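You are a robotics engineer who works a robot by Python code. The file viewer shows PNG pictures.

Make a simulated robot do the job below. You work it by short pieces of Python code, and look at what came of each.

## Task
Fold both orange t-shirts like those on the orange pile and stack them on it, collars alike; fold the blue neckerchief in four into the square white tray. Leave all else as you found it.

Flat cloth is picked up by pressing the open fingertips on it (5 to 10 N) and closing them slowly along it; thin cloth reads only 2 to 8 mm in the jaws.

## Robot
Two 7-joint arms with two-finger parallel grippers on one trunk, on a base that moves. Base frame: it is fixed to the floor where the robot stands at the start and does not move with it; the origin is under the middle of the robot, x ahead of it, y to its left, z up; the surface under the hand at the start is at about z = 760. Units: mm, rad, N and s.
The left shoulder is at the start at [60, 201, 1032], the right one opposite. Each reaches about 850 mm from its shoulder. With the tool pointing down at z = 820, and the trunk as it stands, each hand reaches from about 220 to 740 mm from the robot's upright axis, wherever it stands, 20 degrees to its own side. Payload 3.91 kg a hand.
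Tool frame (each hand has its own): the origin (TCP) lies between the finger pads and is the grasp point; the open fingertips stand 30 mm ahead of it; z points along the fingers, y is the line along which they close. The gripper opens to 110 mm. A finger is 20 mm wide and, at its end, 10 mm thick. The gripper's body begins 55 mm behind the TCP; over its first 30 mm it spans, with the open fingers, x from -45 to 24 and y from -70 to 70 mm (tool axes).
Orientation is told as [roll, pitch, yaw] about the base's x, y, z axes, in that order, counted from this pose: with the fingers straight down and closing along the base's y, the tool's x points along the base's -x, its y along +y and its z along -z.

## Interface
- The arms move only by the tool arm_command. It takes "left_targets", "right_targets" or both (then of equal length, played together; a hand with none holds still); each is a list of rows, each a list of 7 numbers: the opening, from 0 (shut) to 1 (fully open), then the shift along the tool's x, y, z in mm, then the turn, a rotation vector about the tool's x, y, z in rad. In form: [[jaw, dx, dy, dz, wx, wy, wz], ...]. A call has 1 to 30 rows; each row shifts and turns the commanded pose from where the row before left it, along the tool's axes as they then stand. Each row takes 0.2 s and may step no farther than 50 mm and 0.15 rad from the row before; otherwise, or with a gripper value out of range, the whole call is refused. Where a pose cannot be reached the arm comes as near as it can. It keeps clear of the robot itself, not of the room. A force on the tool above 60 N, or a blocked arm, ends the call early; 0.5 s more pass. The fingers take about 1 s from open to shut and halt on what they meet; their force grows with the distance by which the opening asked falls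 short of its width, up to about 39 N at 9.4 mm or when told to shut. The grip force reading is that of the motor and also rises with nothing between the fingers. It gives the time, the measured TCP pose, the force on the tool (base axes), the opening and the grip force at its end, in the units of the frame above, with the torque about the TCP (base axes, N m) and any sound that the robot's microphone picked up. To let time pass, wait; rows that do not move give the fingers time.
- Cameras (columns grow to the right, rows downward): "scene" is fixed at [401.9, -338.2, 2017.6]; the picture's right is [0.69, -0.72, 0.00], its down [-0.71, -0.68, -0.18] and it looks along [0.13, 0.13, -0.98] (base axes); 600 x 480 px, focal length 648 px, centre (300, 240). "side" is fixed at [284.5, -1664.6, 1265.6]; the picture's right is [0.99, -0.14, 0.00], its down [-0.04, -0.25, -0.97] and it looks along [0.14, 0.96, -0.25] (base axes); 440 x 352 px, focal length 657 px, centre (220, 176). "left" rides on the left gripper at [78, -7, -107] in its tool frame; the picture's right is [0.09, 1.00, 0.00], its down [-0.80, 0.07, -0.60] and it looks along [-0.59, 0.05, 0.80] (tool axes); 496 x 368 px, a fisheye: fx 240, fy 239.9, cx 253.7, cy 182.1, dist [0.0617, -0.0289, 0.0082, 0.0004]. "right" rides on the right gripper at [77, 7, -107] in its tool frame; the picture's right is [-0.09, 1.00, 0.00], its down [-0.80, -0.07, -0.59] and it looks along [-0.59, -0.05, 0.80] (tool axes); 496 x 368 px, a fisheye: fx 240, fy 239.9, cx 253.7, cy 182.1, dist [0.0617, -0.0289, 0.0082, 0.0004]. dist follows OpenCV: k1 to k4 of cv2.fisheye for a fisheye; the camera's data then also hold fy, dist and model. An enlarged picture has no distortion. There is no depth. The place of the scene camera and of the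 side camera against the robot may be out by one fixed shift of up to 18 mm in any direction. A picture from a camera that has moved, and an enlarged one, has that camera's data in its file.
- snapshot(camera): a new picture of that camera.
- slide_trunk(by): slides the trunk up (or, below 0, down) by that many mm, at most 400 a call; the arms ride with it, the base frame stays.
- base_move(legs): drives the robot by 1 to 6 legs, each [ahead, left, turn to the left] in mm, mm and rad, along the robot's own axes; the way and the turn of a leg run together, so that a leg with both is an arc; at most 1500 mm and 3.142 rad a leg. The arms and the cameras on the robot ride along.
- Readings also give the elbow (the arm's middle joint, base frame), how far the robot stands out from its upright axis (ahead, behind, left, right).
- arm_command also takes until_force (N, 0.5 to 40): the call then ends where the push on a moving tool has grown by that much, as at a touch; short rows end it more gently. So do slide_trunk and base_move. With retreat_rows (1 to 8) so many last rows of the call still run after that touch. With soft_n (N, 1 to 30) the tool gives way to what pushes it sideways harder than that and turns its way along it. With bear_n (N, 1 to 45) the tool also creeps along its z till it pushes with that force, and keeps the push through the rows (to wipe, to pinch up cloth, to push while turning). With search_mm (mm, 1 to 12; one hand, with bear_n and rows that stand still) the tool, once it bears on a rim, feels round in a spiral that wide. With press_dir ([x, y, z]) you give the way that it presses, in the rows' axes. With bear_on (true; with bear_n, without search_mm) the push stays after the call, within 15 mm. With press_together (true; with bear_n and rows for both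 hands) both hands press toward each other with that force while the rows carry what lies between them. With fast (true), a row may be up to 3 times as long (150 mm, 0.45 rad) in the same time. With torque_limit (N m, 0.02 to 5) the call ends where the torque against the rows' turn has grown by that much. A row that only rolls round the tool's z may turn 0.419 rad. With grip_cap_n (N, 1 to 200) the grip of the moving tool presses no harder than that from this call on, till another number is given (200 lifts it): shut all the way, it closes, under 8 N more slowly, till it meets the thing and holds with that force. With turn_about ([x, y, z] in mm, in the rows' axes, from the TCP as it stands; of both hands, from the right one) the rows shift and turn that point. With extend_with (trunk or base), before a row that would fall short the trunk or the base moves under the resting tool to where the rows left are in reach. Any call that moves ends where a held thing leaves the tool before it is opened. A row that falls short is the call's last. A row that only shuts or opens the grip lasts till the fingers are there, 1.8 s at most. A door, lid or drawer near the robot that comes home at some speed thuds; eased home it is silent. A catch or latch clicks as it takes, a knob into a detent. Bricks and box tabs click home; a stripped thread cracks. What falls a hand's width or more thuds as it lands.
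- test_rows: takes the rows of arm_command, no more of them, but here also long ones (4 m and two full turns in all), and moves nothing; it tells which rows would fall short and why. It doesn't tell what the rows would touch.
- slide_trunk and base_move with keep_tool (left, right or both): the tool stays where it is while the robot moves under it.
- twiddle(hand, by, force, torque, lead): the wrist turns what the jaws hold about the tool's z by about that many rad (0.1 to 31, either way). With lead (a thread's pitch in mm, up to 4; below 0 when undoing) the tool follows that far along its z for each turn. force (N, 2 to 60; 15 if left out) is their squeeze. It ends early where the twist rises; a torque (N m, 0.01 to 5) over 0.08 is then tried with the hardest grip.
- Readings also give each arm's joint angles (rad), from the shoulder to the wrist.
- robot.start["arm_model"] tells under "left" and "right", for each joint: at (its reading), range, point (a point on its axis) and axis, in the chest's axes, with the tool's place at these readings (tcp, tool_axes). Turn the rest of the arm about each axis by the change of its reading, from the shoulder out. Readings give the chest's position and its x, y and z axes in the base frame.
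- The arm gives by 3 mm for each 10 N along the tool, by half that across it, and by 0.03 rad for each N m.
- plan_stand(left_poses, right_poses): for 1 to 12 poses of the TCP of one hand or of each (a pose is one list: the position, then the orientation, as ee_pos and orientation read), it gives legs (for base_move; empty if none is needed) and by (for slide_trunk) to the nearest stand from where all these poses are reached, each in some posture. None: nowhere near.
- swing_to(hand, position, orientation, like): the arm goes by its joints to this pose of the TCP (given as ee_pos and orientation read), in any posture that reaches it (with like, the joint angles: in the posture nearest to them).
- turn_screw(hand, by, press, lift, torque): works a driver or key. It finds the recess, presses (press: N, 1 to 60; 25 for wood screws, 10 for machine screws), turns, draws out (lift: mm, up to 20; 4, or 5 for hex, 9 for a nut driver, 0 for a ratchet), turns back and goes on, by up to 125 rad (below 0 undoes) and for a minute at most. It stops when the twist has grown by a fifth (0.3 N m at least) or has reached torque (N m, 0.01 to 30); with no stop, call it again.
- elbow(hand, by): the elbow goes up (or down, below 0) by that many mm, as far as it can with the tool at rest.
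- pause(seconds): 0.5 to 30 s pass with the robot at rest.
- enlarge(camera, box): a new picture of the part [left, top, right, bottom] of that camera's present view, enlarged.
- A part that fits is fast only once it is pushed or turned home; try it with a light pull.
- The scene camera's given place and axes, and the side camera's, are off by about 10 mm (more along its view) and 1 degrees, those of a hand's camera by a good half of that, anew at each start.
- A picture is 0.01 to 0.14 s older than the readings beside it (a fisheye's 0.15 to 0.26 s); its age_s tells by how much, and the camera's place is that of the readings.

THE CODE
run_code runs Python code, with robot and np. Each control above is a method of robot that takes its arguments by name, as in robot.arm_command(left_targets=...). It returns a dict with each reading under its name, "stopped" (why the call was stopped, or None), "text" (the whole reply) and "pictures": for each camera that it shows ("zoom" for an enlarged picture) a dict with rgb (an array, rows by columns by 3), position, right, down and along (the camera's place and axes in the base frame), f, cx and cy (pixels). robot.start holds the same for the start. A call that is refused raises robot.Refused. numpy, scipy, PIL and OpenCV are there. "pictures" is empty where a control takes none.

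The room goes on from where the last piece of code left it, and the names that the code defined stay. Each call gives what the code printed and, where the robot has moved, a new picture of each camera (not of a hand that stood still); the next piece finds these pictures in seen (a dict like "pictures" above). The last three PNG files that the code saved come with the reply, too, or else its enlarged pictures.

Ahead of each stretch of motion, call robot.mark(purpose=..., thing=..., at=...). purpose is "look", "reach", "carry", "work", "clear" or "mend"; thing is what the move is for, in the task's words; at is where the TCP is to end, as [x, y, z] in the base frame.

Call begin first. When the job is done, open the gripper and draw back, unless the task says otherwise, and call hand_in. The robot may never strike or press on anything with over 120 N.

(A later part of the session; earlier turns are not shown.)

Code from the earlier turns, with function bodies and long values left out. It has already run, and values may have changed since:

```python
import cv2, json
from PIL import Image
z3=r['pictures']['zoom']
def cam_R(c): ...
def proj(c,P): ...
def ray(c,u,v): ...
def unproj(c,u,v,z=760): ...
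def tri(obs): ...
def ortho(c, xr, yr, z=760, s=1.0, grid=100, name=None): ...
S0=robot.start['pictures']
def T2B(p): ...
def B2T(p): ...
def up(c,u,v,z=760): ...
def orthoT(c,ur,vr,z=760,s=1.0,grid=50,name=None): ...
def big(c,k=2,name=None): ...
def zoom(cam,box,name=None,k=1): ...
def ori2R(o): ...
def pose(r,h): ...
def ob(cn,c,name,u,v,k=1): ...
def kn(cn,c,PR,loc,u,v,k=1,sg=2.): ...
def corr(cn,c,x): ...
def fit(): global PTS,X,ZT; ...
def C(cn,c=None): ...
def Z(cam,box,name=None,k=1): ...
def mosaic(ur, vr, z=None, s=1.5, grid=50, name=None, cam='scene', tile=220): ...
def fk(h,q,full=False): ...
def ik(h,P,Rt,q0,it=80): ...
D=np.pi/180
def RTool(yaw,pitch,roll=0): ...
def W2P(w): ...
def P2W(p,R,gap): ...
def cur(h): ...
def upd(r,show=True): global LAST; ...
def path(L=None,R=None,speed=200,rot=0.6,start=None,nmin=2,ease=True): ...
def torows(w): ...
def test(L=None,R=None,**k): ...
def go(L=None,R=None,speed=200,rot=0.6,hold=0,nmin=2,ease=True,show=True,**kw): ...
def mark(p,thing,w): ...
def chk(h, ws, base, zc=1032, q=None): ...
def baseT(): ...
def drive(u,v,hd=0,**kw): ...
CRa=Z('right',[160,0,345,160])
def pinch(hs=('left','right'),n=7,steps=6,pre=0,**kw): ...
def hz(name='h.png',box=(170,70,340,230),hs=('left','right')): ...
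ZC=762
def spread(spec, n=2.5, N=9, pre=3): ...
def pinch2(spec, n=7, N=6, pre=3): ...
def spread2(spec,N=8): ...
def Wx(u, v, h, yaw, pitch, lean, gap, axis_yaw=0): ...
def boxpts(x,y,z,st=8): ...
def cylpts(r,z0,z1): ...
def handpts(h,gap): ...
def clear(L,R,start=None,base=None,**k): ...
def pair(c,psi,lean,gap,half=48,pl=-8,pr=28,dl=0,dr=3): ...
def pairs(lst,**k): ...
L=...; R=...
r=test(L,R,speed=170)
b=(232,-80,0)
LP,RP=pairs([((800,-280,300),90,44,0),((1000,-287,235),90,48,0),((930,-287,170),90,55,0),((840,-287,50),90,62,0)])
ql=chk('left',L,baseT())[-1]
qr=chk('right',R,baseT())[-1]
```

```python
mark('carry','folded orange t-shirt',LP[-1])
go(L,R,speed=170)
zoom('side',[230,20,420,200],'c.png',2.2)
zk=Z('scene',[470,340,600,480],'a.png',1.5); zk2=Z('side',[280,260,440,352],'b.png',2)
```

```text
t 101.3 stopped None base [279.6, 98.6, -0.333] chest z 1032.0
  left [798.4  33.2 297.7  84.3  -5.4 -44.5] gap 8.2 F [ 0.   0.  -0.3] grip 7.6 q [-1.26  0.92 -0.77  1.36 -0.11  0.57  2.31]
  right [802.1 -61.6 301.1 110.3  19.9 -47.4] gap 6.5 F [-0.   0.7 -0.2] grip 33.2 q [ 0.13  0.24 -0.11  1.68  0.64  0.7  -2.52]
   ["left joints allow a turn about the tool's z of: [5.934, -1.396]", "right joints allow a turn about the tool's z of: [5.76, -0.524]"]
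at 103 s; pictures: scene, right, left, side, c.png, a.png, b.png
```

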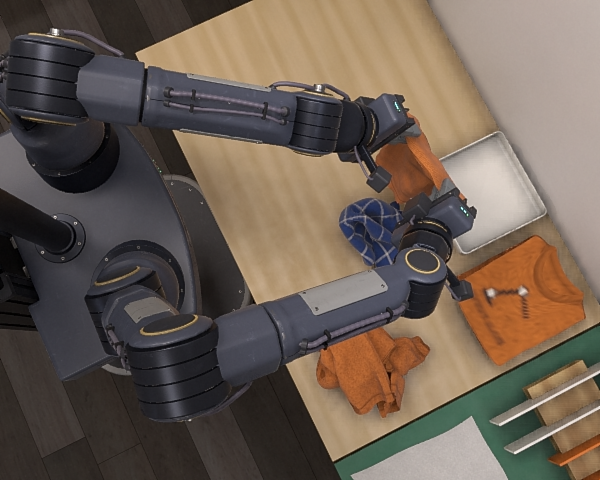

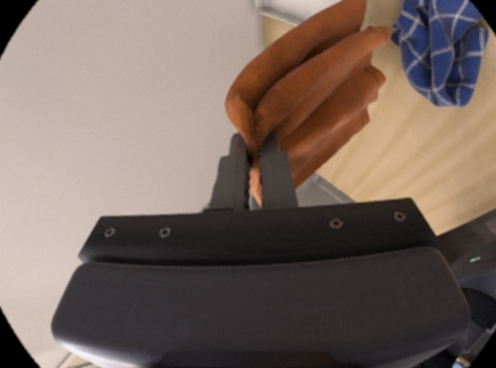

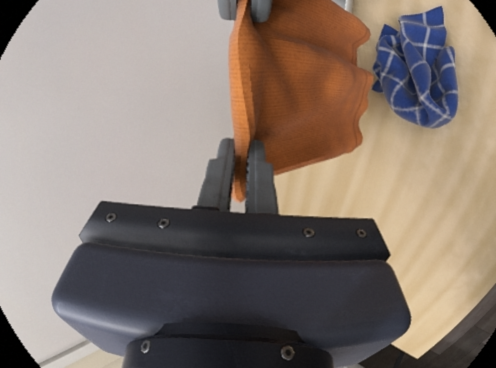

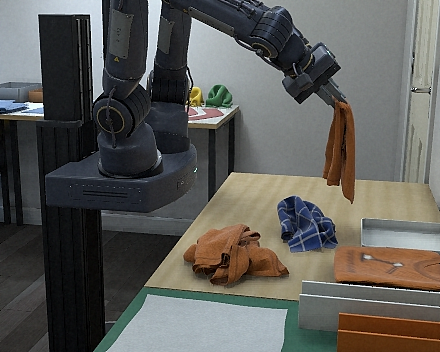

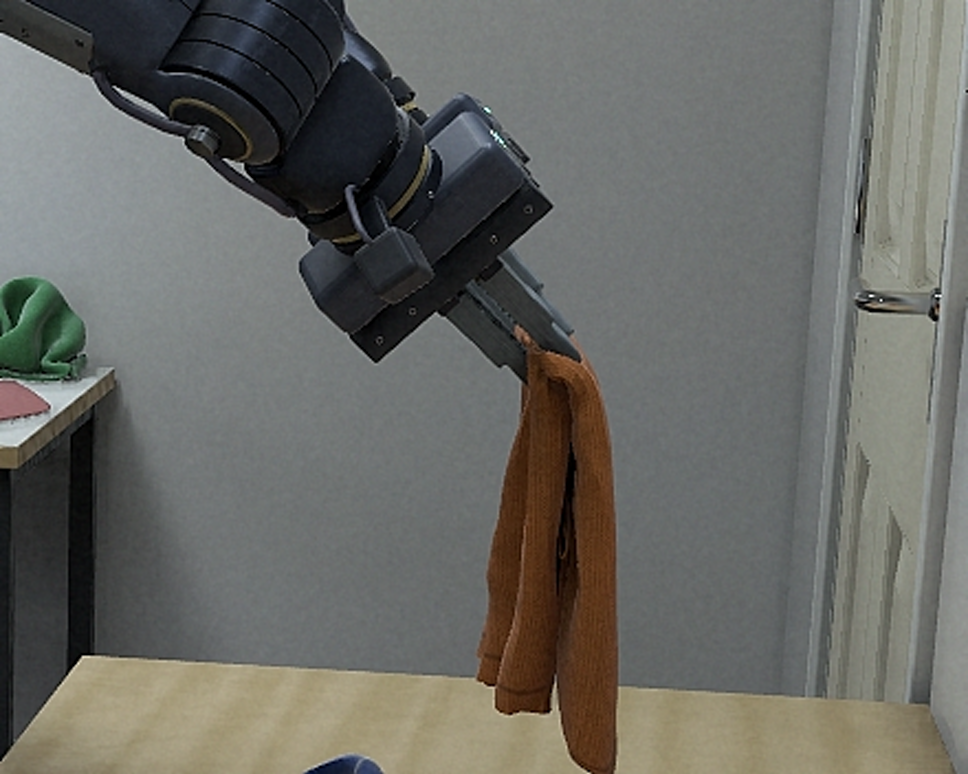

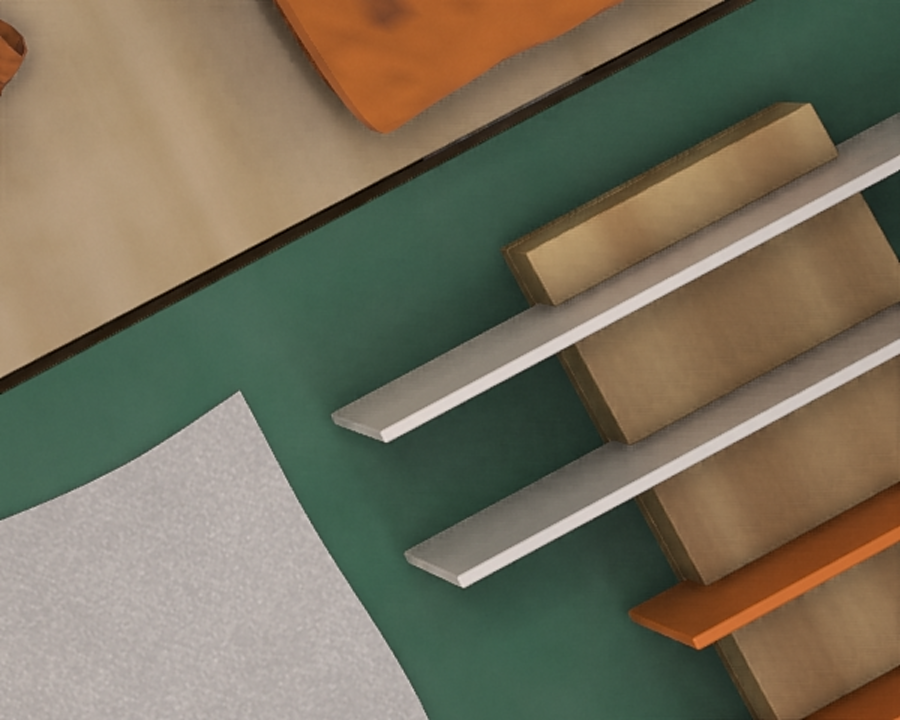

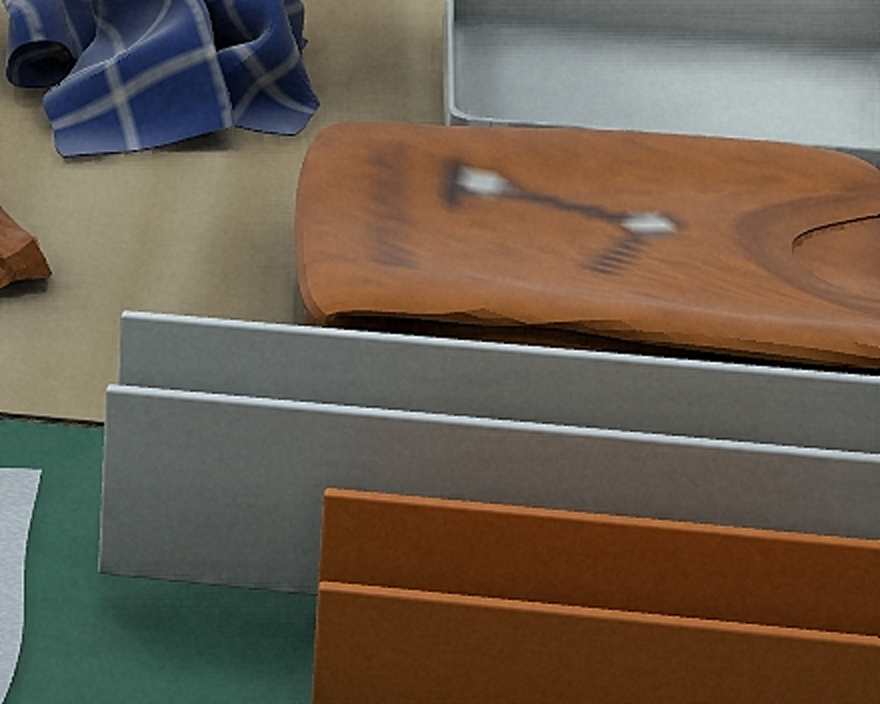

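```python
p,e=tri([(zk,385/1.5,438/1.5),(zk2,125/2,313/2)]); print('board1',B2T(p).round(),e)
p,e=tri([(zk,463/1.5,583/1.5),(zk2,110/2,387/2)]); print('board2',B2T(p).round(),e)
def upv(c,u,v,vv):
    d=B2T(ray(c,u,v)); o=B2T(c['position']); return o+d*(vv-o[1])/d[1]
zc_=Z('side',[230,20,420,200])
for n,(a,b_,vv) in dict(tip=(548,385,-62),frontbot=(598,772,-95),hem1=(525,712,-95),hem2=(487,683,0),outer=(612,450,-95)).items(): print(n,(upv(zc_,a/2.2,b_/2.2,vv)-[0,0,760]).round())
for lean in (45,52,60):
    w=pair((842,-287,52),90,lean,0)[1]; p,R_=W2P(w); t=B2T(handpts('right',20)@R_.T+p)-[0,0,760]
    m=(t[:,1]<-435)&(t[:,0]>700); print(lean,'lowest beyond v=-435:',t[m][np.argmin(t[m][:,2])].round(),'min v',t[t[:,0]>700][:,1].min().round())
```

```text
board1 [ 756. -460.  826.] [np.float64(0.7295250441035751), np.float64(0.7295250441035596)]
board2 [ 756. -513.  826.] [np.float64(0.5202080188570255), np.float64(0.5202080188569308)]
tip [797. -62. 293.]
frontbot [832. -95. 106.]
hem1 [795. -95. 135.]
hem2 [773.   0. 124.]
outer [829. -95. 268.]
45 lowest beyond v=-435: [ 781. -487.   85.] min v -504.0
52 lowest beyond v=-435: [ 778. -487.   77.] min v -504.0
60 lowest beyond v=-435: [ 775. -487.   68.] min v -504.0
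at 103 s; pictures: 250_zoom.png
```

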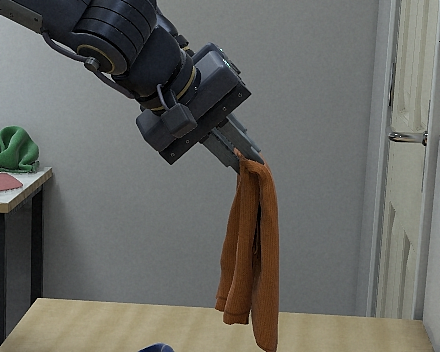

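```python
c=C('left',S0['left'])
print('leg R foot',up(c,312/2.2,58/2.2,0).round(),up(c,285/2.2,47/2.2,0).round(),'leg L',up(c,670/2.2,201/2.2,0).round())
LP,RP=pairs([((900,-287,285),90,48,0),((1016,-287,205),90,52,0),((930,-287,140),90,50,0),((828,-287,50),90,48,0)])
for b in [(232,-95,0),(228,-85,-10)]:
    print(b);chk('left',LP,b);chk('right',RP,b)
```

```text
leg R foot [ 512. -353.    0.] [ 505. -421.    0.] leg L [515. 465.   0.]
(232, -95, 0)
left [ 900. -239.  285.   84.   -5.  -48.] err 0 0.00 [-0.99  1.08 -0.69  1.04 -0.08  0.56  2.21] elbow [ 454.  -72. 1268.] wrist [ 727. -206. 1201.]
left [1016. -239.  205.   84.   -5.  -52.] err 0 0.00 [-0.67  1.44 -0.64  0.49 -0.06  0.59  2.17] elbow [ 552.  -73. 1145.] wrist [ 832. -206. 1108.]
left [ 930. -239.  140.   84.   -5.  -50.] err 0 0.00 [-0.91  1.34 -0.72  1.08 -0.06  0.25  2.32] elbow [ 491. -111. 1193.] wrist [ 752. -206. 1050.]
left [ 828. -239.   50.   84.   -5.  -48.] err 0 0.00 [-1.15  1.45 -0.8   1.46  0.02 -0.02  2.49] elbow [ 427. -167. 1175.] wrist [ 655. -206.  966.]
right [ 900. -335.  288.  112.   18.  -52.] err 0 0.00 [ 0.13  0.52 -0.09  1.37  0.7   0.68 -2.55] elbow [ 457. -416. 1301.] wrist [ 746. -445. 1187.]
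right [1016. -335.  208.  113.   17.  -55.] err 0 0.00 [ 0.19  0.95 -0.06  0.9   0.76  0.68 -2.62] elbow [ 560. -410. 1200.] wrist [ 852. -445. 1096.]
right [ 930. -335.  143.  112.   18.  -53.] err 0 0.00 [ 0.38  0.82  0.17  1.37  0.88  0.44 -2.97] elbow [ 518. -461. 1219.] wrist [ 771. -446. 1036.]
right [ 828. -335.   53.  112.   18.  -52.] err 0 0.00 [ 0.92  0.96  0.72  1.74  0.45  0.08 -2.97] elbow [ 458. -569. 1140.] wrist [ 674. -445.  952.]
(228, -85, -10)
left [ 900. -239.  285.   84.   -5.  -48.] err 0 0.00 [-0.95  0.99 -0.79  1.19 -0.09  0.51  2.25] elbow [ 457.  -74. 1285.] wrist [ 727. -206. 1201.]
left [1016. -239.  205.   84.   -5.  -52.] err 0 0.00 [-0.62  1.3  -0.71  0.76 -0.06  0.46  2.2 ] elbow [ 555.  -87. 1184.] wrist [ 833. -206. 1108.]
left [ 930. -239.  140.   84.   -5.  -50.] err 0 0.00 [-0.85  1.27 -0.81  1.23 -0.05  0.19  2.35] elbow [ 497. -123. 1209.] wrist [ 752. -206. 1050.]
left [ 828. -239.   50.   84.   -5.  -48.] err 0 0.00 [-1.08  1.42 -0.87  1.57  0.05 -0.06  2.51] elbow [ 432. -178. 1182.] wrist [ 655. -206.  966.]
right [ 900. -335.  288.  112.   18.  -52.] err 0 0.00 [-0.01  0.7  -0.04  1.18  0.6   0.72 -2.45] elbow [ 449. -416. 1277.] wrist [ 746. -445. 1187.]
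right [1016. -335.  208.  113.   17.  -55.] err 0 0.00 [ 0.03  1.18 -0.04  0.57  0.61  0.79 -2.45] elbow [ 549. -397. 1151.] wrist [ 852. -445. 1096.]
right [ 930. -335.  143.  112.   18.  -53.] err 0 0.00 [ 0.17  0.97  0.14  1.17  0.73  0.5  -2.79] elbow [ 502. -449. 1195.] wrist [ 771. -445. 1036.]
right [ 828. -335.   53.  112.   18.  -52.] err 0 0.00 [ 0.6   1.02  0.57  1.58  0.52  0.17 -2.97] elbow [ 448. -544. 1143.] wrist [ 674. -445.  952.]
at 103 s; pictures: none, as the robot has not moved
```

```python
drive(228,-80,-6)
LP,RP=pairs([((900,-295,292),88,48,0),((1000,-287,250),90,52,0)])
L3,R3=pairs([((1016,-287,205),90,52,0),((930,-287,140),90,50,0),((828,-287,50),90,48,0)])
test(LP+L3,RP+R3); r=test(LP,RP)
if 'every row' in r['text']:
    go(LP,RP,speed=150)
    zc_=Z('side',[300,90,440,300],'c.png',2.4)
```

```text
t 105.1 stopped None base [192.5, -148.2, -0.438] chest z 1032.0
  left [ 775.8 -288.5  297.7   78.4   -5.4  -44.5] gap 8.2 F [ 0.3 -0.1 -0.3] grip 8.3 q [-1.26  0.92 -0.77  1.36 -0.11  0.58  2.31]
  right [ 769.4 -382.9  301.5  104.4   19.8  -47.4] gap 6.5 F [-0.   0.1 -0.3] grip 32.1 q [ 0.13  0.24 -0.11  1.68  0.63  0.7  -2.52]
baseT [230.4 -77.   -6. ]
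15 rows: every row is in reach
8 rows: every row is in reach
t 109.4 stopped None base [192.6, -148.0, -0.438] chest z 1032.4
  left [ 999.6 -239.5  249.6   83.5   -5.   -52.4] gap 8.2 F [ 0.2 -0.3 -0.3] grip 7.9 q [-0.72  1.27 -0.7   0.71 -0.04  0.56  2.18]
  right [1000.1 -334.7  252.9  112.8   16.8  -55.5] gap 6.5 F [ 0.4  0.4 -0.2] grip 31.7 q [ 0.08  0.95 -0.04  0.81  0.63  0.76 -2.48]
   ["left joints allow a turn about the tool's z of: [5.585, -1.047]", "right joints allow a turn about the tool's z of: [5.585, -0.873]"]
at 110 s; pictures: scene, right, left, side, c.png
```

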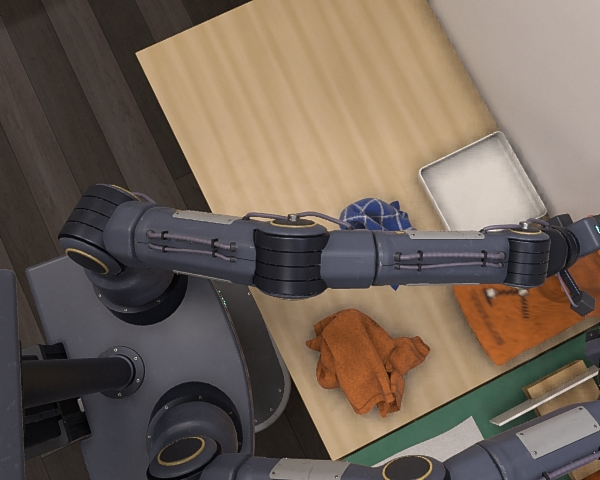

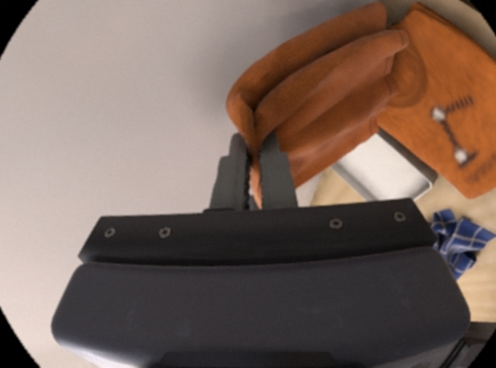

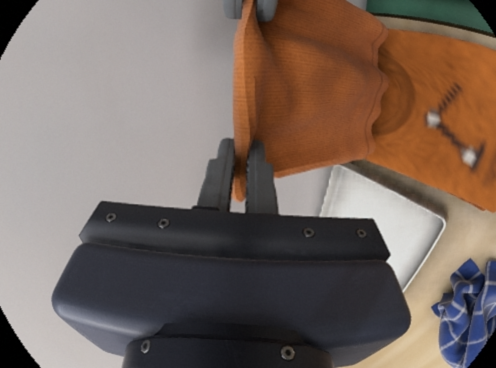

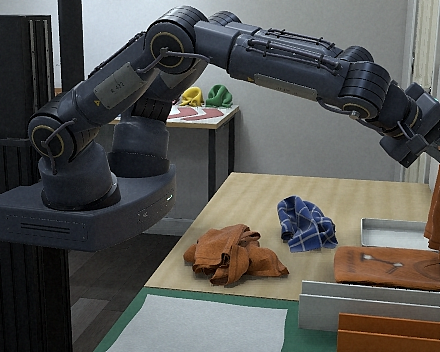

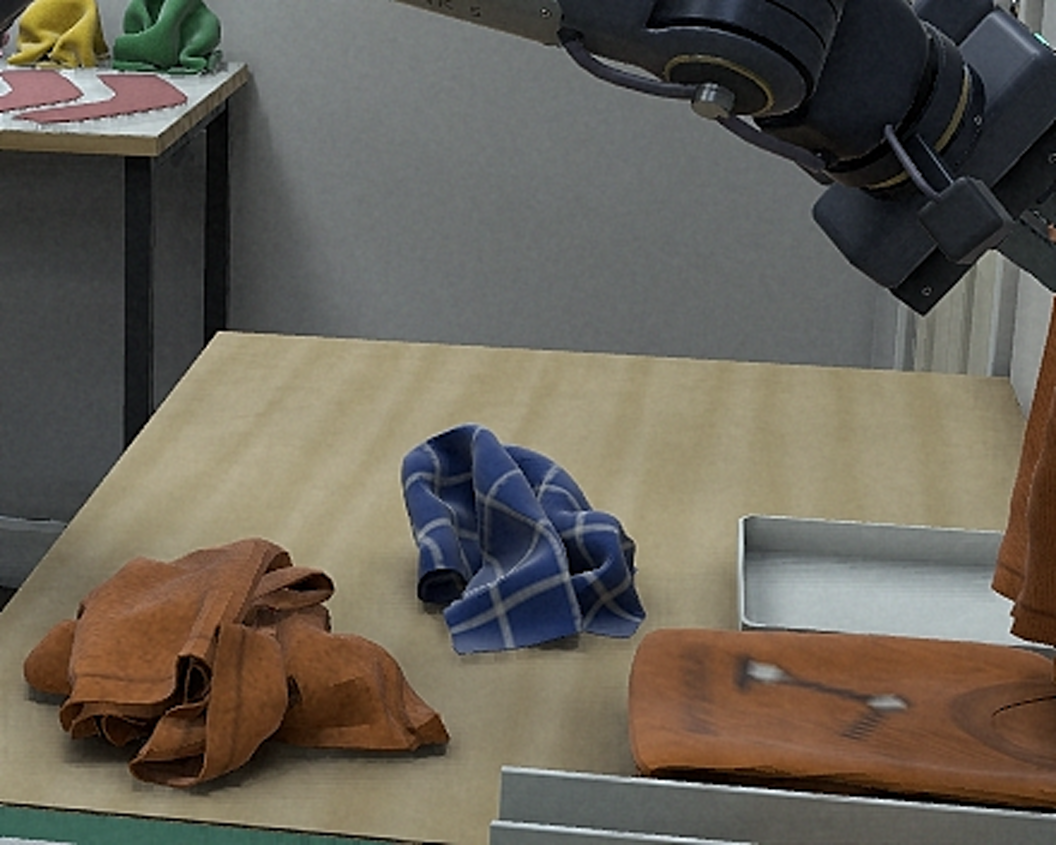

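```python
for n,(a,b_,vv) in dict(hem2=(994,590,-290),hem1=(1012,635,-360)).items(): print(n,(upv(zc_,a/2.4,b_/2.4,vv)-[0,0,760]).round())
zl=Z('left',(280,0,460,180),'a.png',1.6); zr=Z('right',(300,0,470,170),'b.png',1.6)
cl=C('left');cr=C('right')
for n,px in dict(a=(388,30),b=(383,72),c=(382,115),d=(368,155)).items(): print('L',n,up(cl,*px,760+78).round())
for n,px in dict(front=(385,8),hem=(408,38),b=(403,88),c=(378,128)).items(): print('R',n,up(cr,*px,760+(58 if n=='front' else 82)).round())
```

```text
hem2 [ 963. -290.  100.]
hem1 [ 963. -360.  104.]
L a [ 988. -358.  838.]
L b [ 986. -311.  838.]
L c [ 976. -264.  838.]
L d [ 980. -213.  838.]
R front [1026. -365.  818.]
R hem [ 986. -358.  842.]
R b [ 970. -306.  842.]
R c [ 974. -233.  842.]
at 110 s; pictures: a.png, b.png
```

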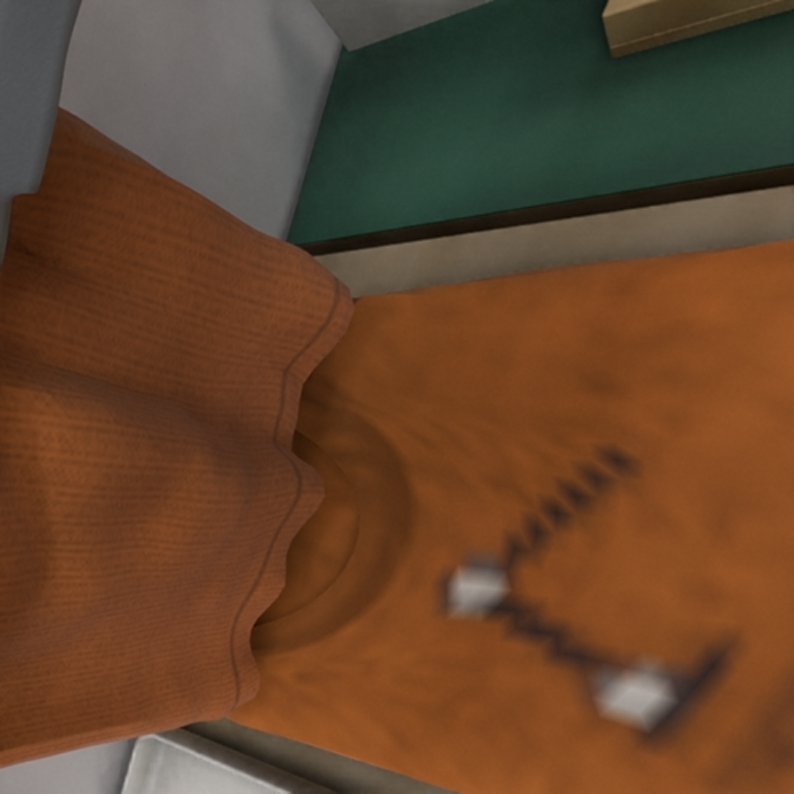

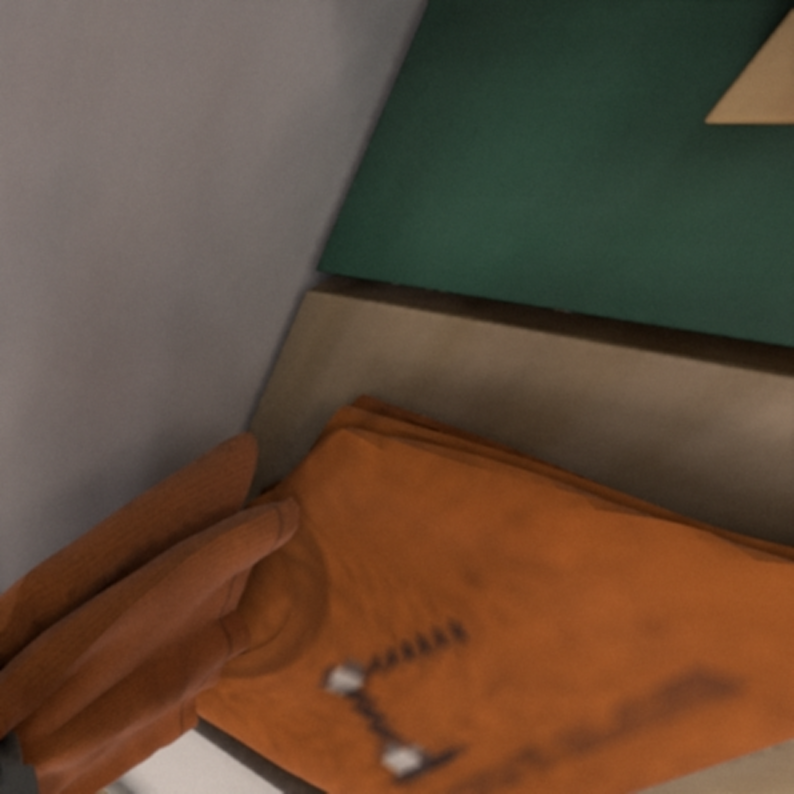

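```python
L,R=pairs([((1019,-287,222),90,53,0),((1019,-287,199),90,54,0),((1002,-287,186),90,54,0),((958,-287,162),90,53,0),((898,-287,120),90,51,0),((850,-287,74),90,49,0),((829,-287,53),90,48,0)],dr=1)
r=test(L,R,speed=120)
if 'every row' in r['text']:
    go(L,R,speed=120)
    zoom('side',[290,190,440,310],'c.png',2.2); hz(box=(60,0,440,260)); zoom('scene',[430,215,600,385],'a.png',1.5)
```

```text
14 rows: every row is in reach
t 113.6 stopped None base [192.6, -148.0, -0.436] chest z 1031.7
  left [ 828.  -238.6   55.2   84.    -5.2  -48.5] gap 8.2 F [ 0.8 -0.2  0.9] grip 8.1 q [-1.13  1.43 -0.85  1.51  0.08 -0.02  2.47]
  right [ 828.4 -334.7   55.7  111.7   18.3  -51.5] gap 6.5 F [ 1.6 -0.1  1.9] grip 32.5 q [ 0.76  0.98  0.65  1.65  0.35  0.15 -2.85]
   ["left joints allow a turn about the tool's z of: [4.712, -2.094]", "right joints allow a turn about the tool's z of: [6.283, -1.571]"]
at 114 s; pictures: scene, right, left, side, c.png, h.png, a.png
```

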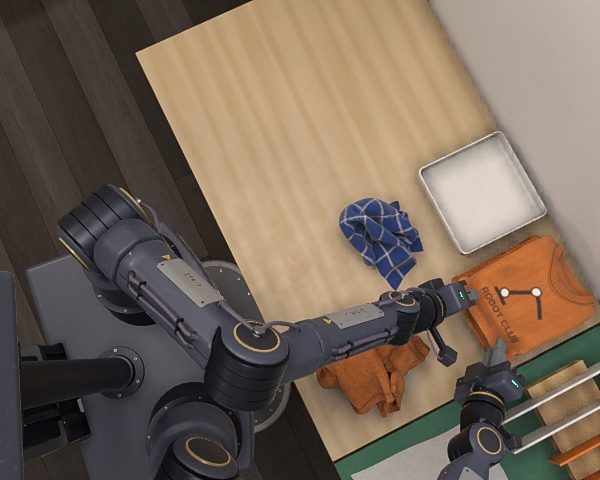

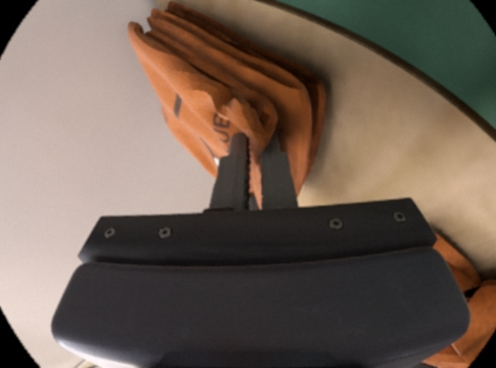

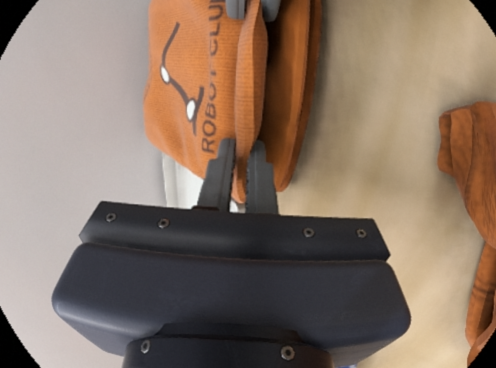

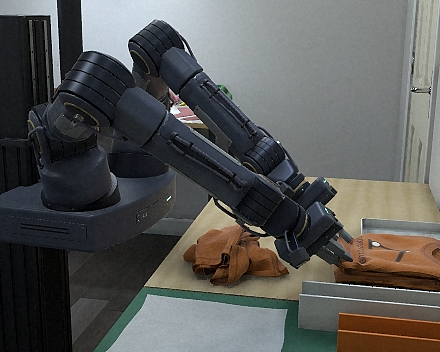

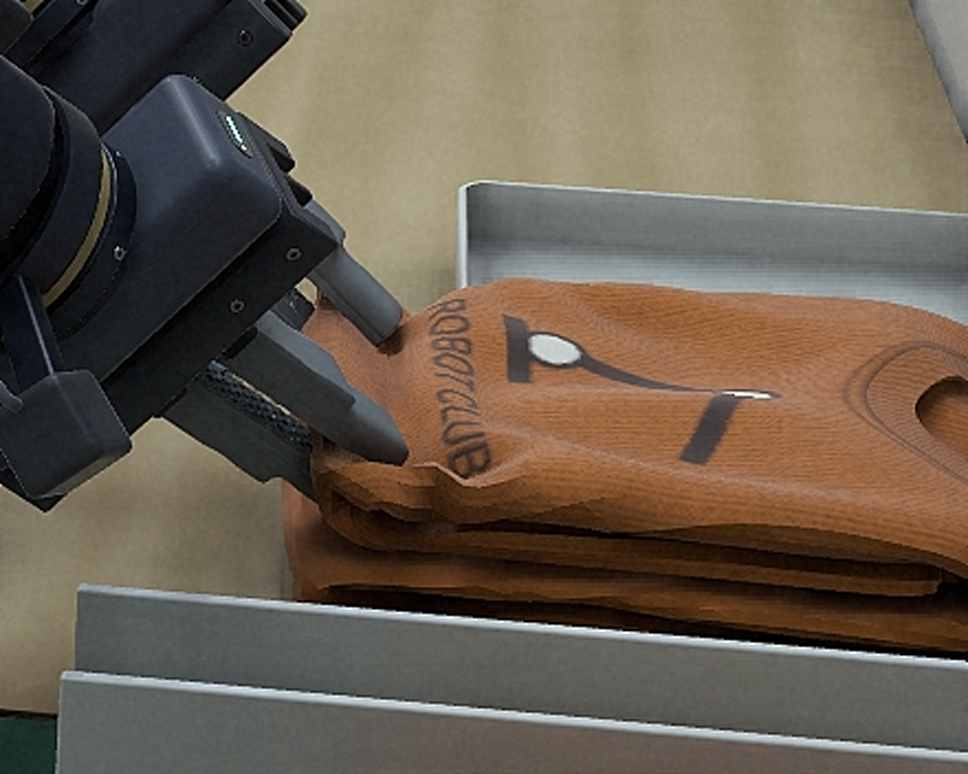

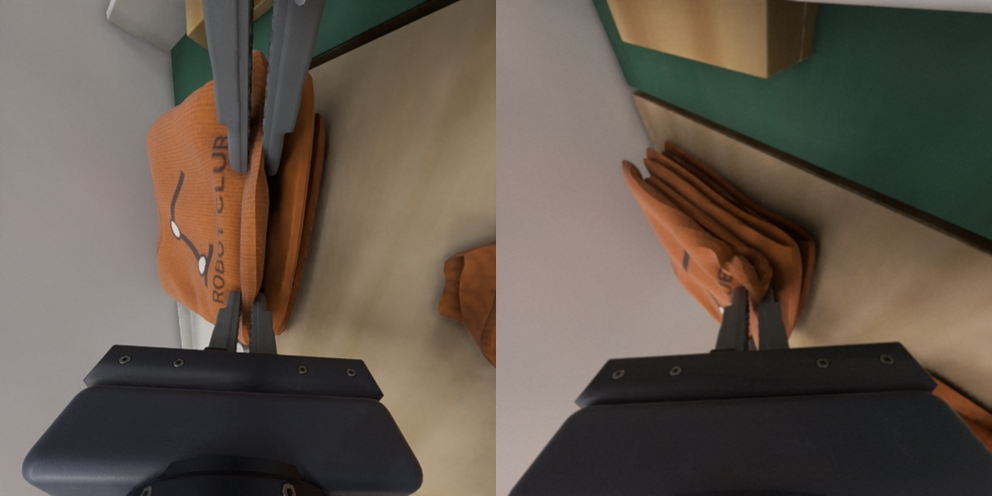

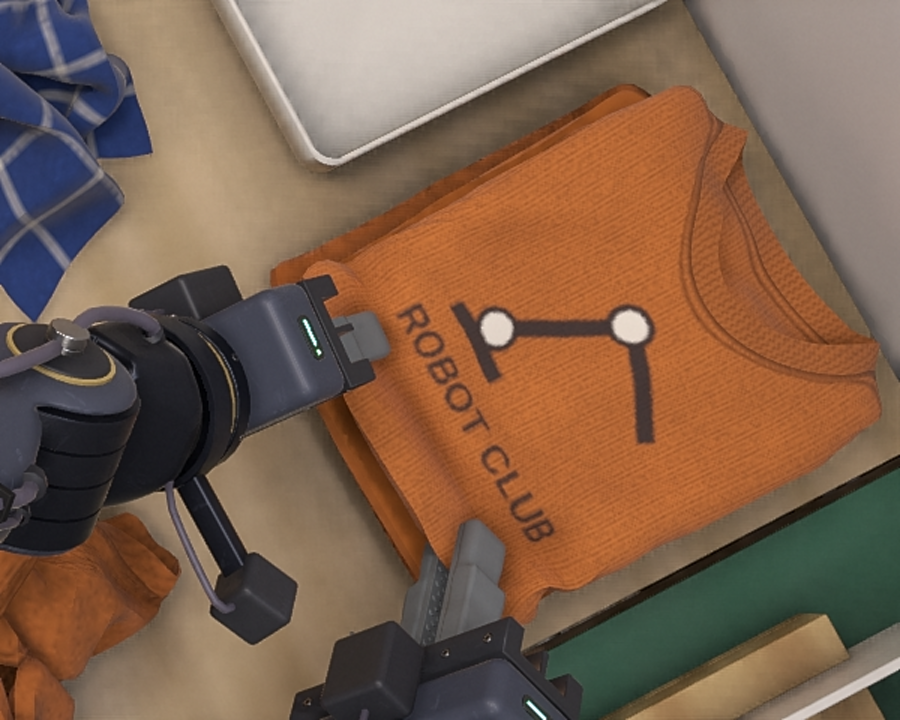

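```python
PILE=[(803,-205),(803,-375),(1003,-374),(1024,-331),(1012,-285),(1022,-232),(1000,-196)]
def pileview(z,name='a.png'):
    im=mosaic((750,1090),(-430,-130),z=z,s=2.6)
    pts=np.array([[(-130-v)*2.6,(1090-u)*2.6] for u,v in PILE],np.int32); cv2.polylines(im,[pts],True,(255,255,255),1); Image.fromarray(im).save(name)
pileview(810)
```

```text
at 114 s; pictures: a.png
```

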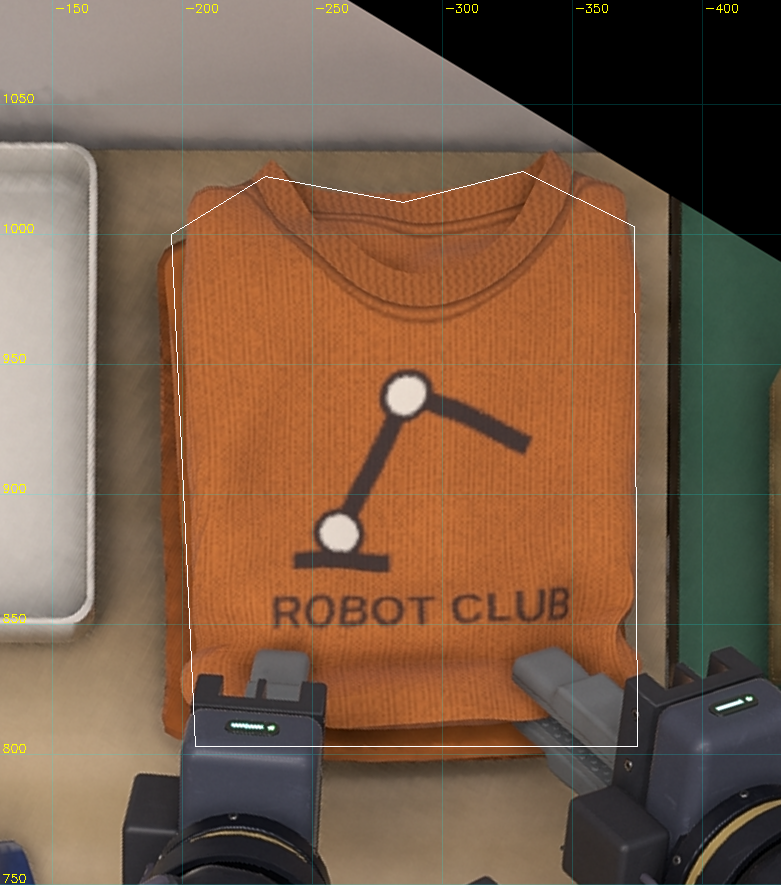

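```python
L,R=pairs([((818,-286,54),90,50,0)],dr=1)
go(L,R,speed=60,show=False)
mark('clear','folded orange t-shirt',pair((770,-286,95),90,48,26)[0])
L,R=pairs([((816,-286,57),90,50,26)],dr=1); go(L,R,speed=60,hold=1,show=False)
L,R=pairs([((780,-286,74),90,50,26),((760,-280,130),90,40,26)],dr=1); go(L,R,speed=140)
pileview(812); zoom('side',[290,190,440,310],'c.png',2.2);
```

```text
t 117.6 stopped None base [192.6, -148.0, -0.438] chest z 1031.7
  left [ 759.5 -232.5  130.4   84.5   -6.   -40.5] gap 26.2 F [ 0.1  0.  -0.1] grip 0.1 q [-1.24  1.12 -0.8   1.68  0.05  0.19  2.37]
  right [ 760.5 -328.4  131.   108.6   21.2  -43.5] gap 25.5 F [0.2 0.6 0.1] grip 0.0 q [ 0.76  0.64  0.65  1.86  0.15  0.28 -2.39]
   ["left joints allow a turn about the tool's z of: [6.283, -1.571]", "right joints allow a turn about the tool's z of: [6.283, -1.745]"]
at 118 s; pictures: scene, right, left, side, a.png, c.png
```

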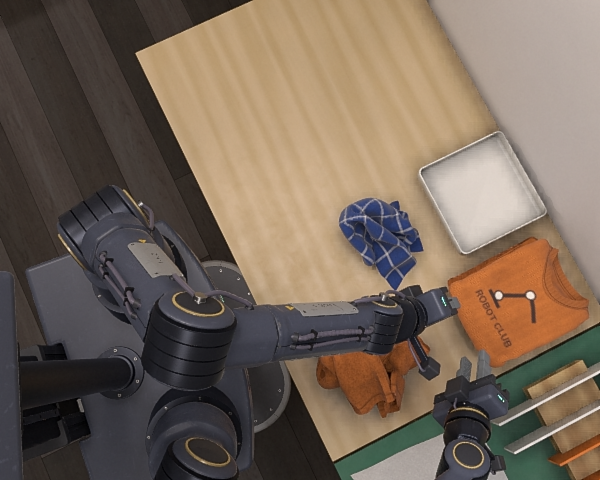

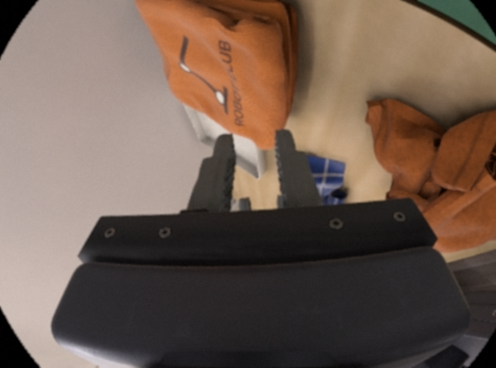

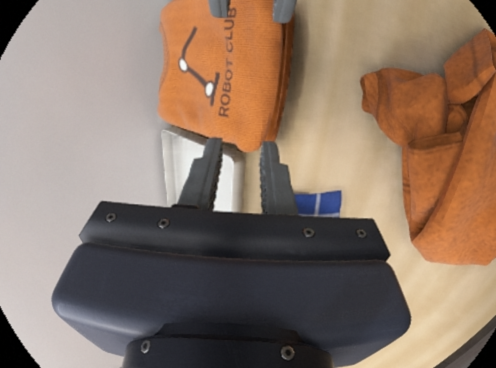

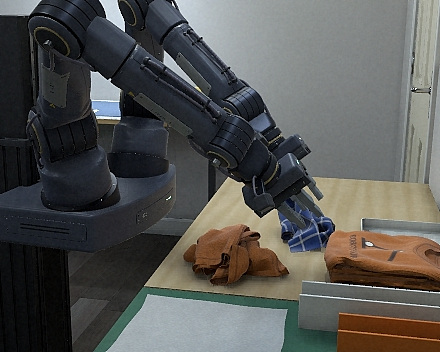

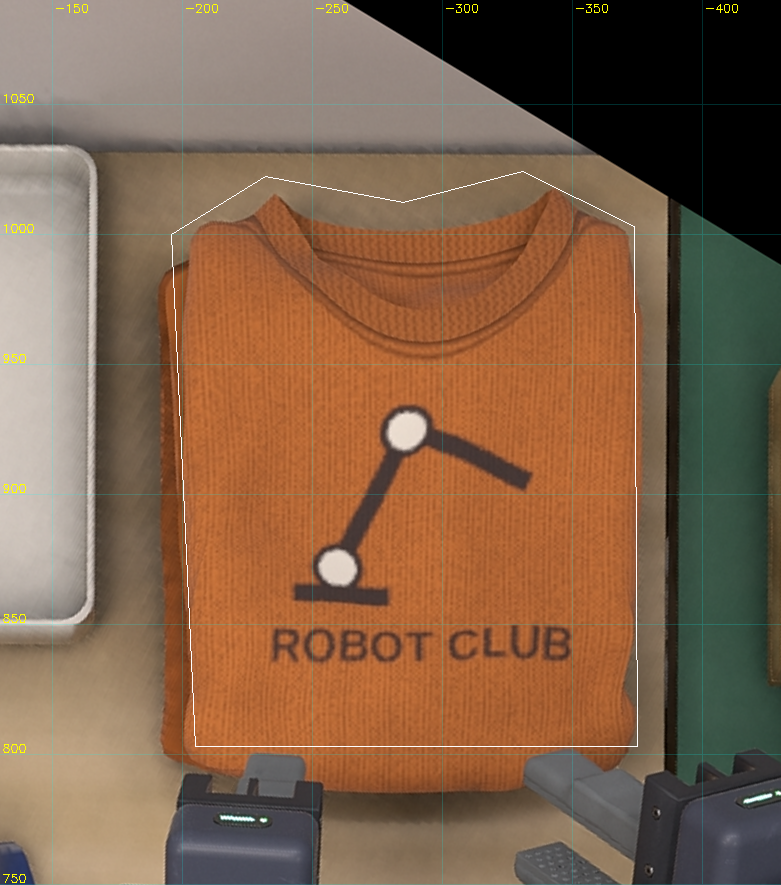

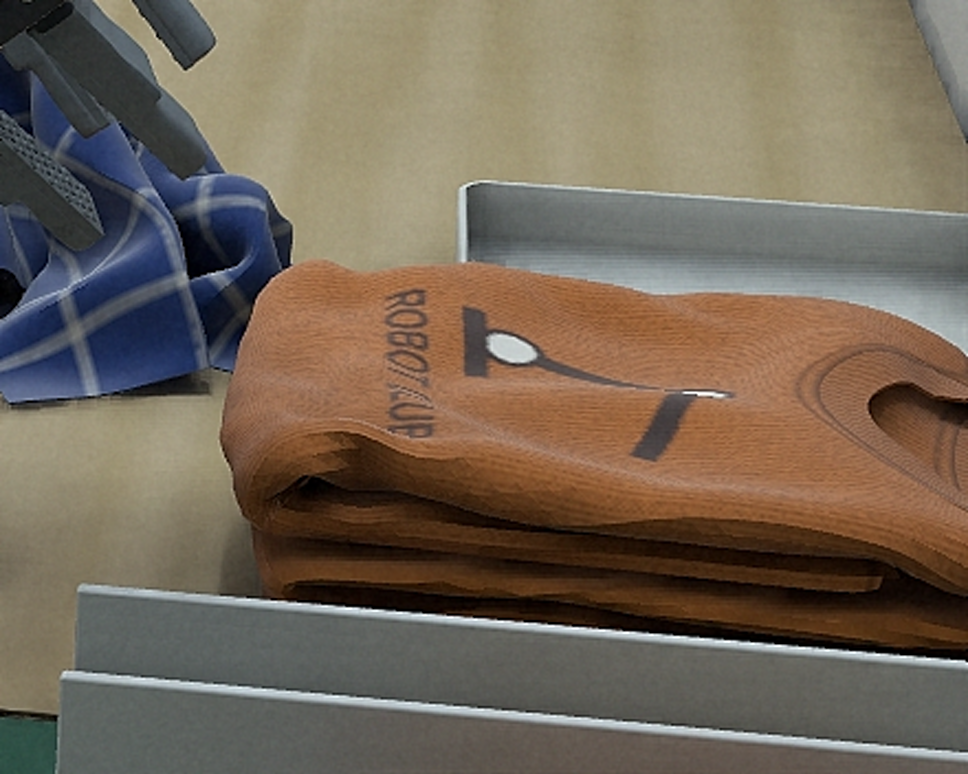

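```python
A_r=Z('right',(350,80,496,270),'a.png',2); A_l=Z('left',(350,10,496,280),'b.png',2); A_d=Z('side',[178,212,298,296],'c.png',2.3)
```

```text
at 118 s; pictures: a.png, b.png, c.png
```

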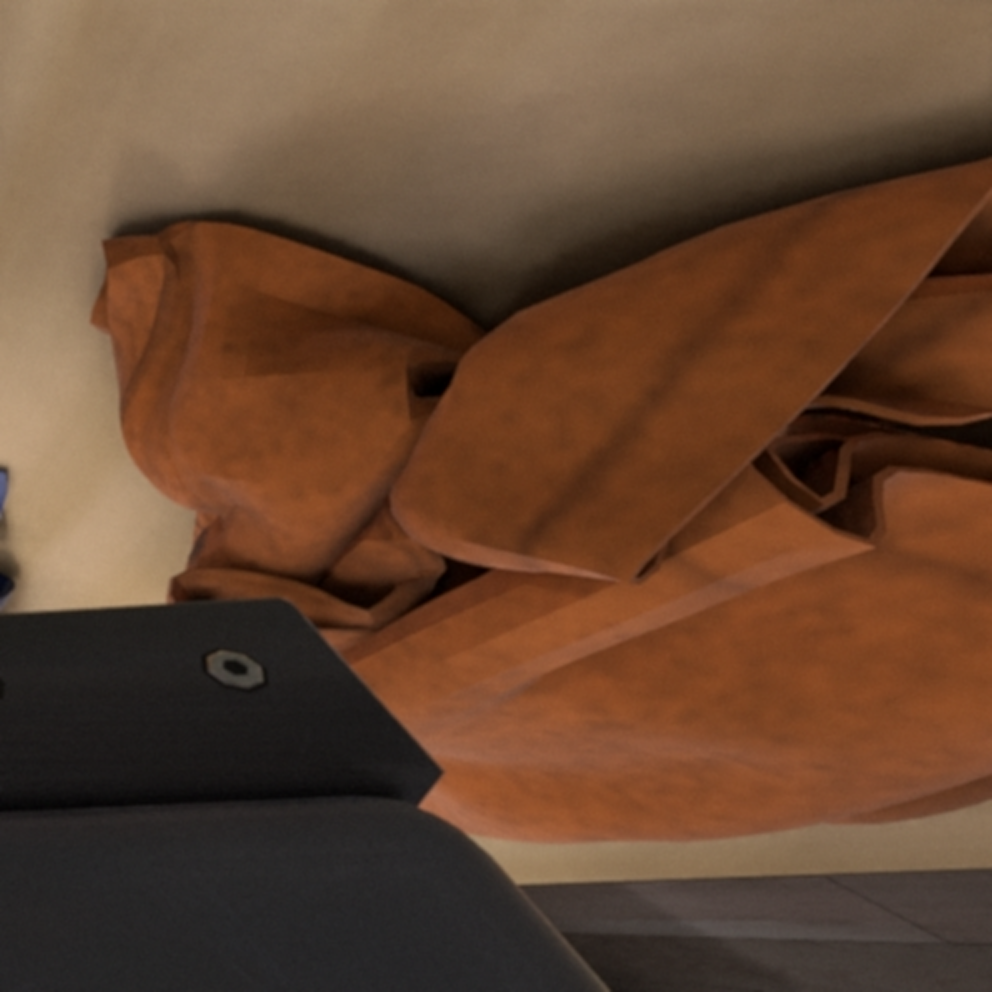

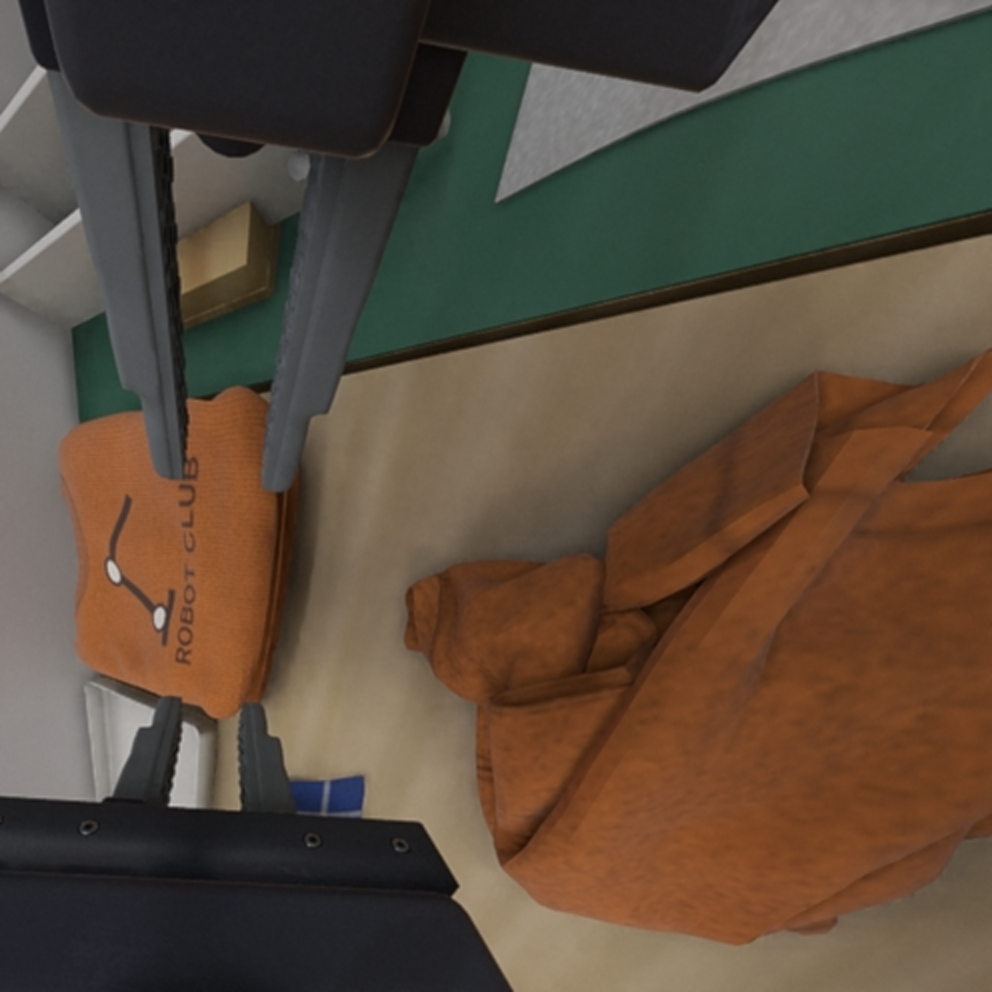

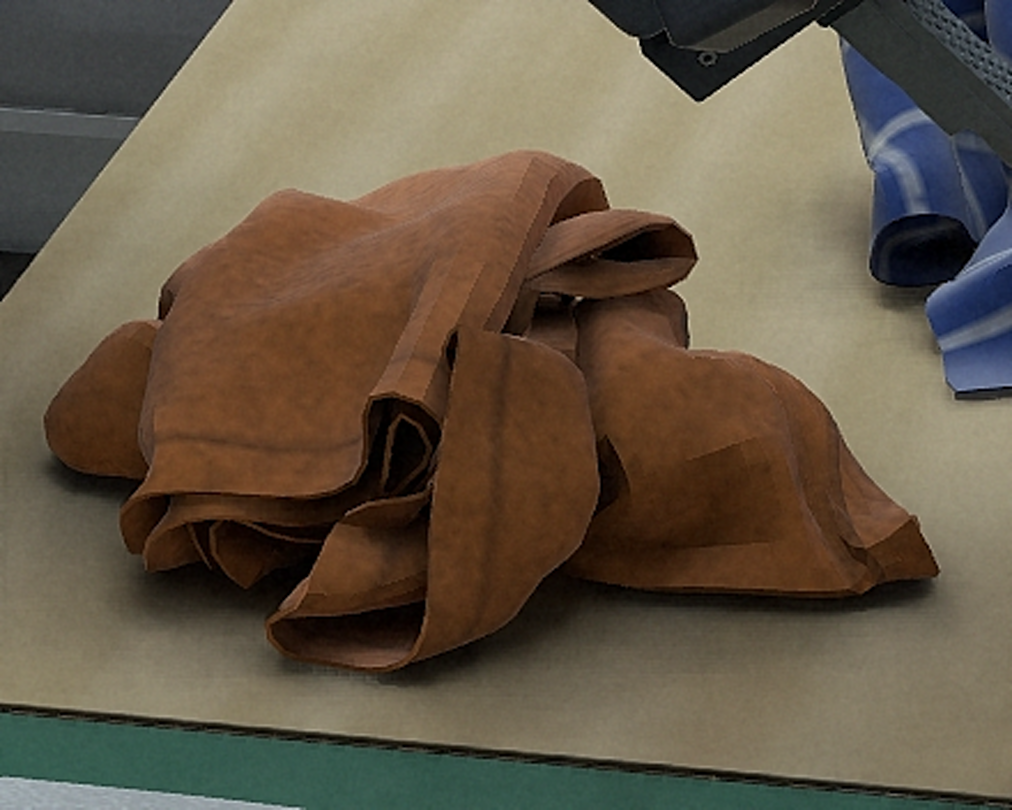

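```python
big(CRa,2,'a.png'); big(z3,1.8,'b.png'); A_d2=Z('side',[195,235,265,291],'c.png',2.3)
```

```text
at 118 s; pictures: a.png, b.png, c.png
```

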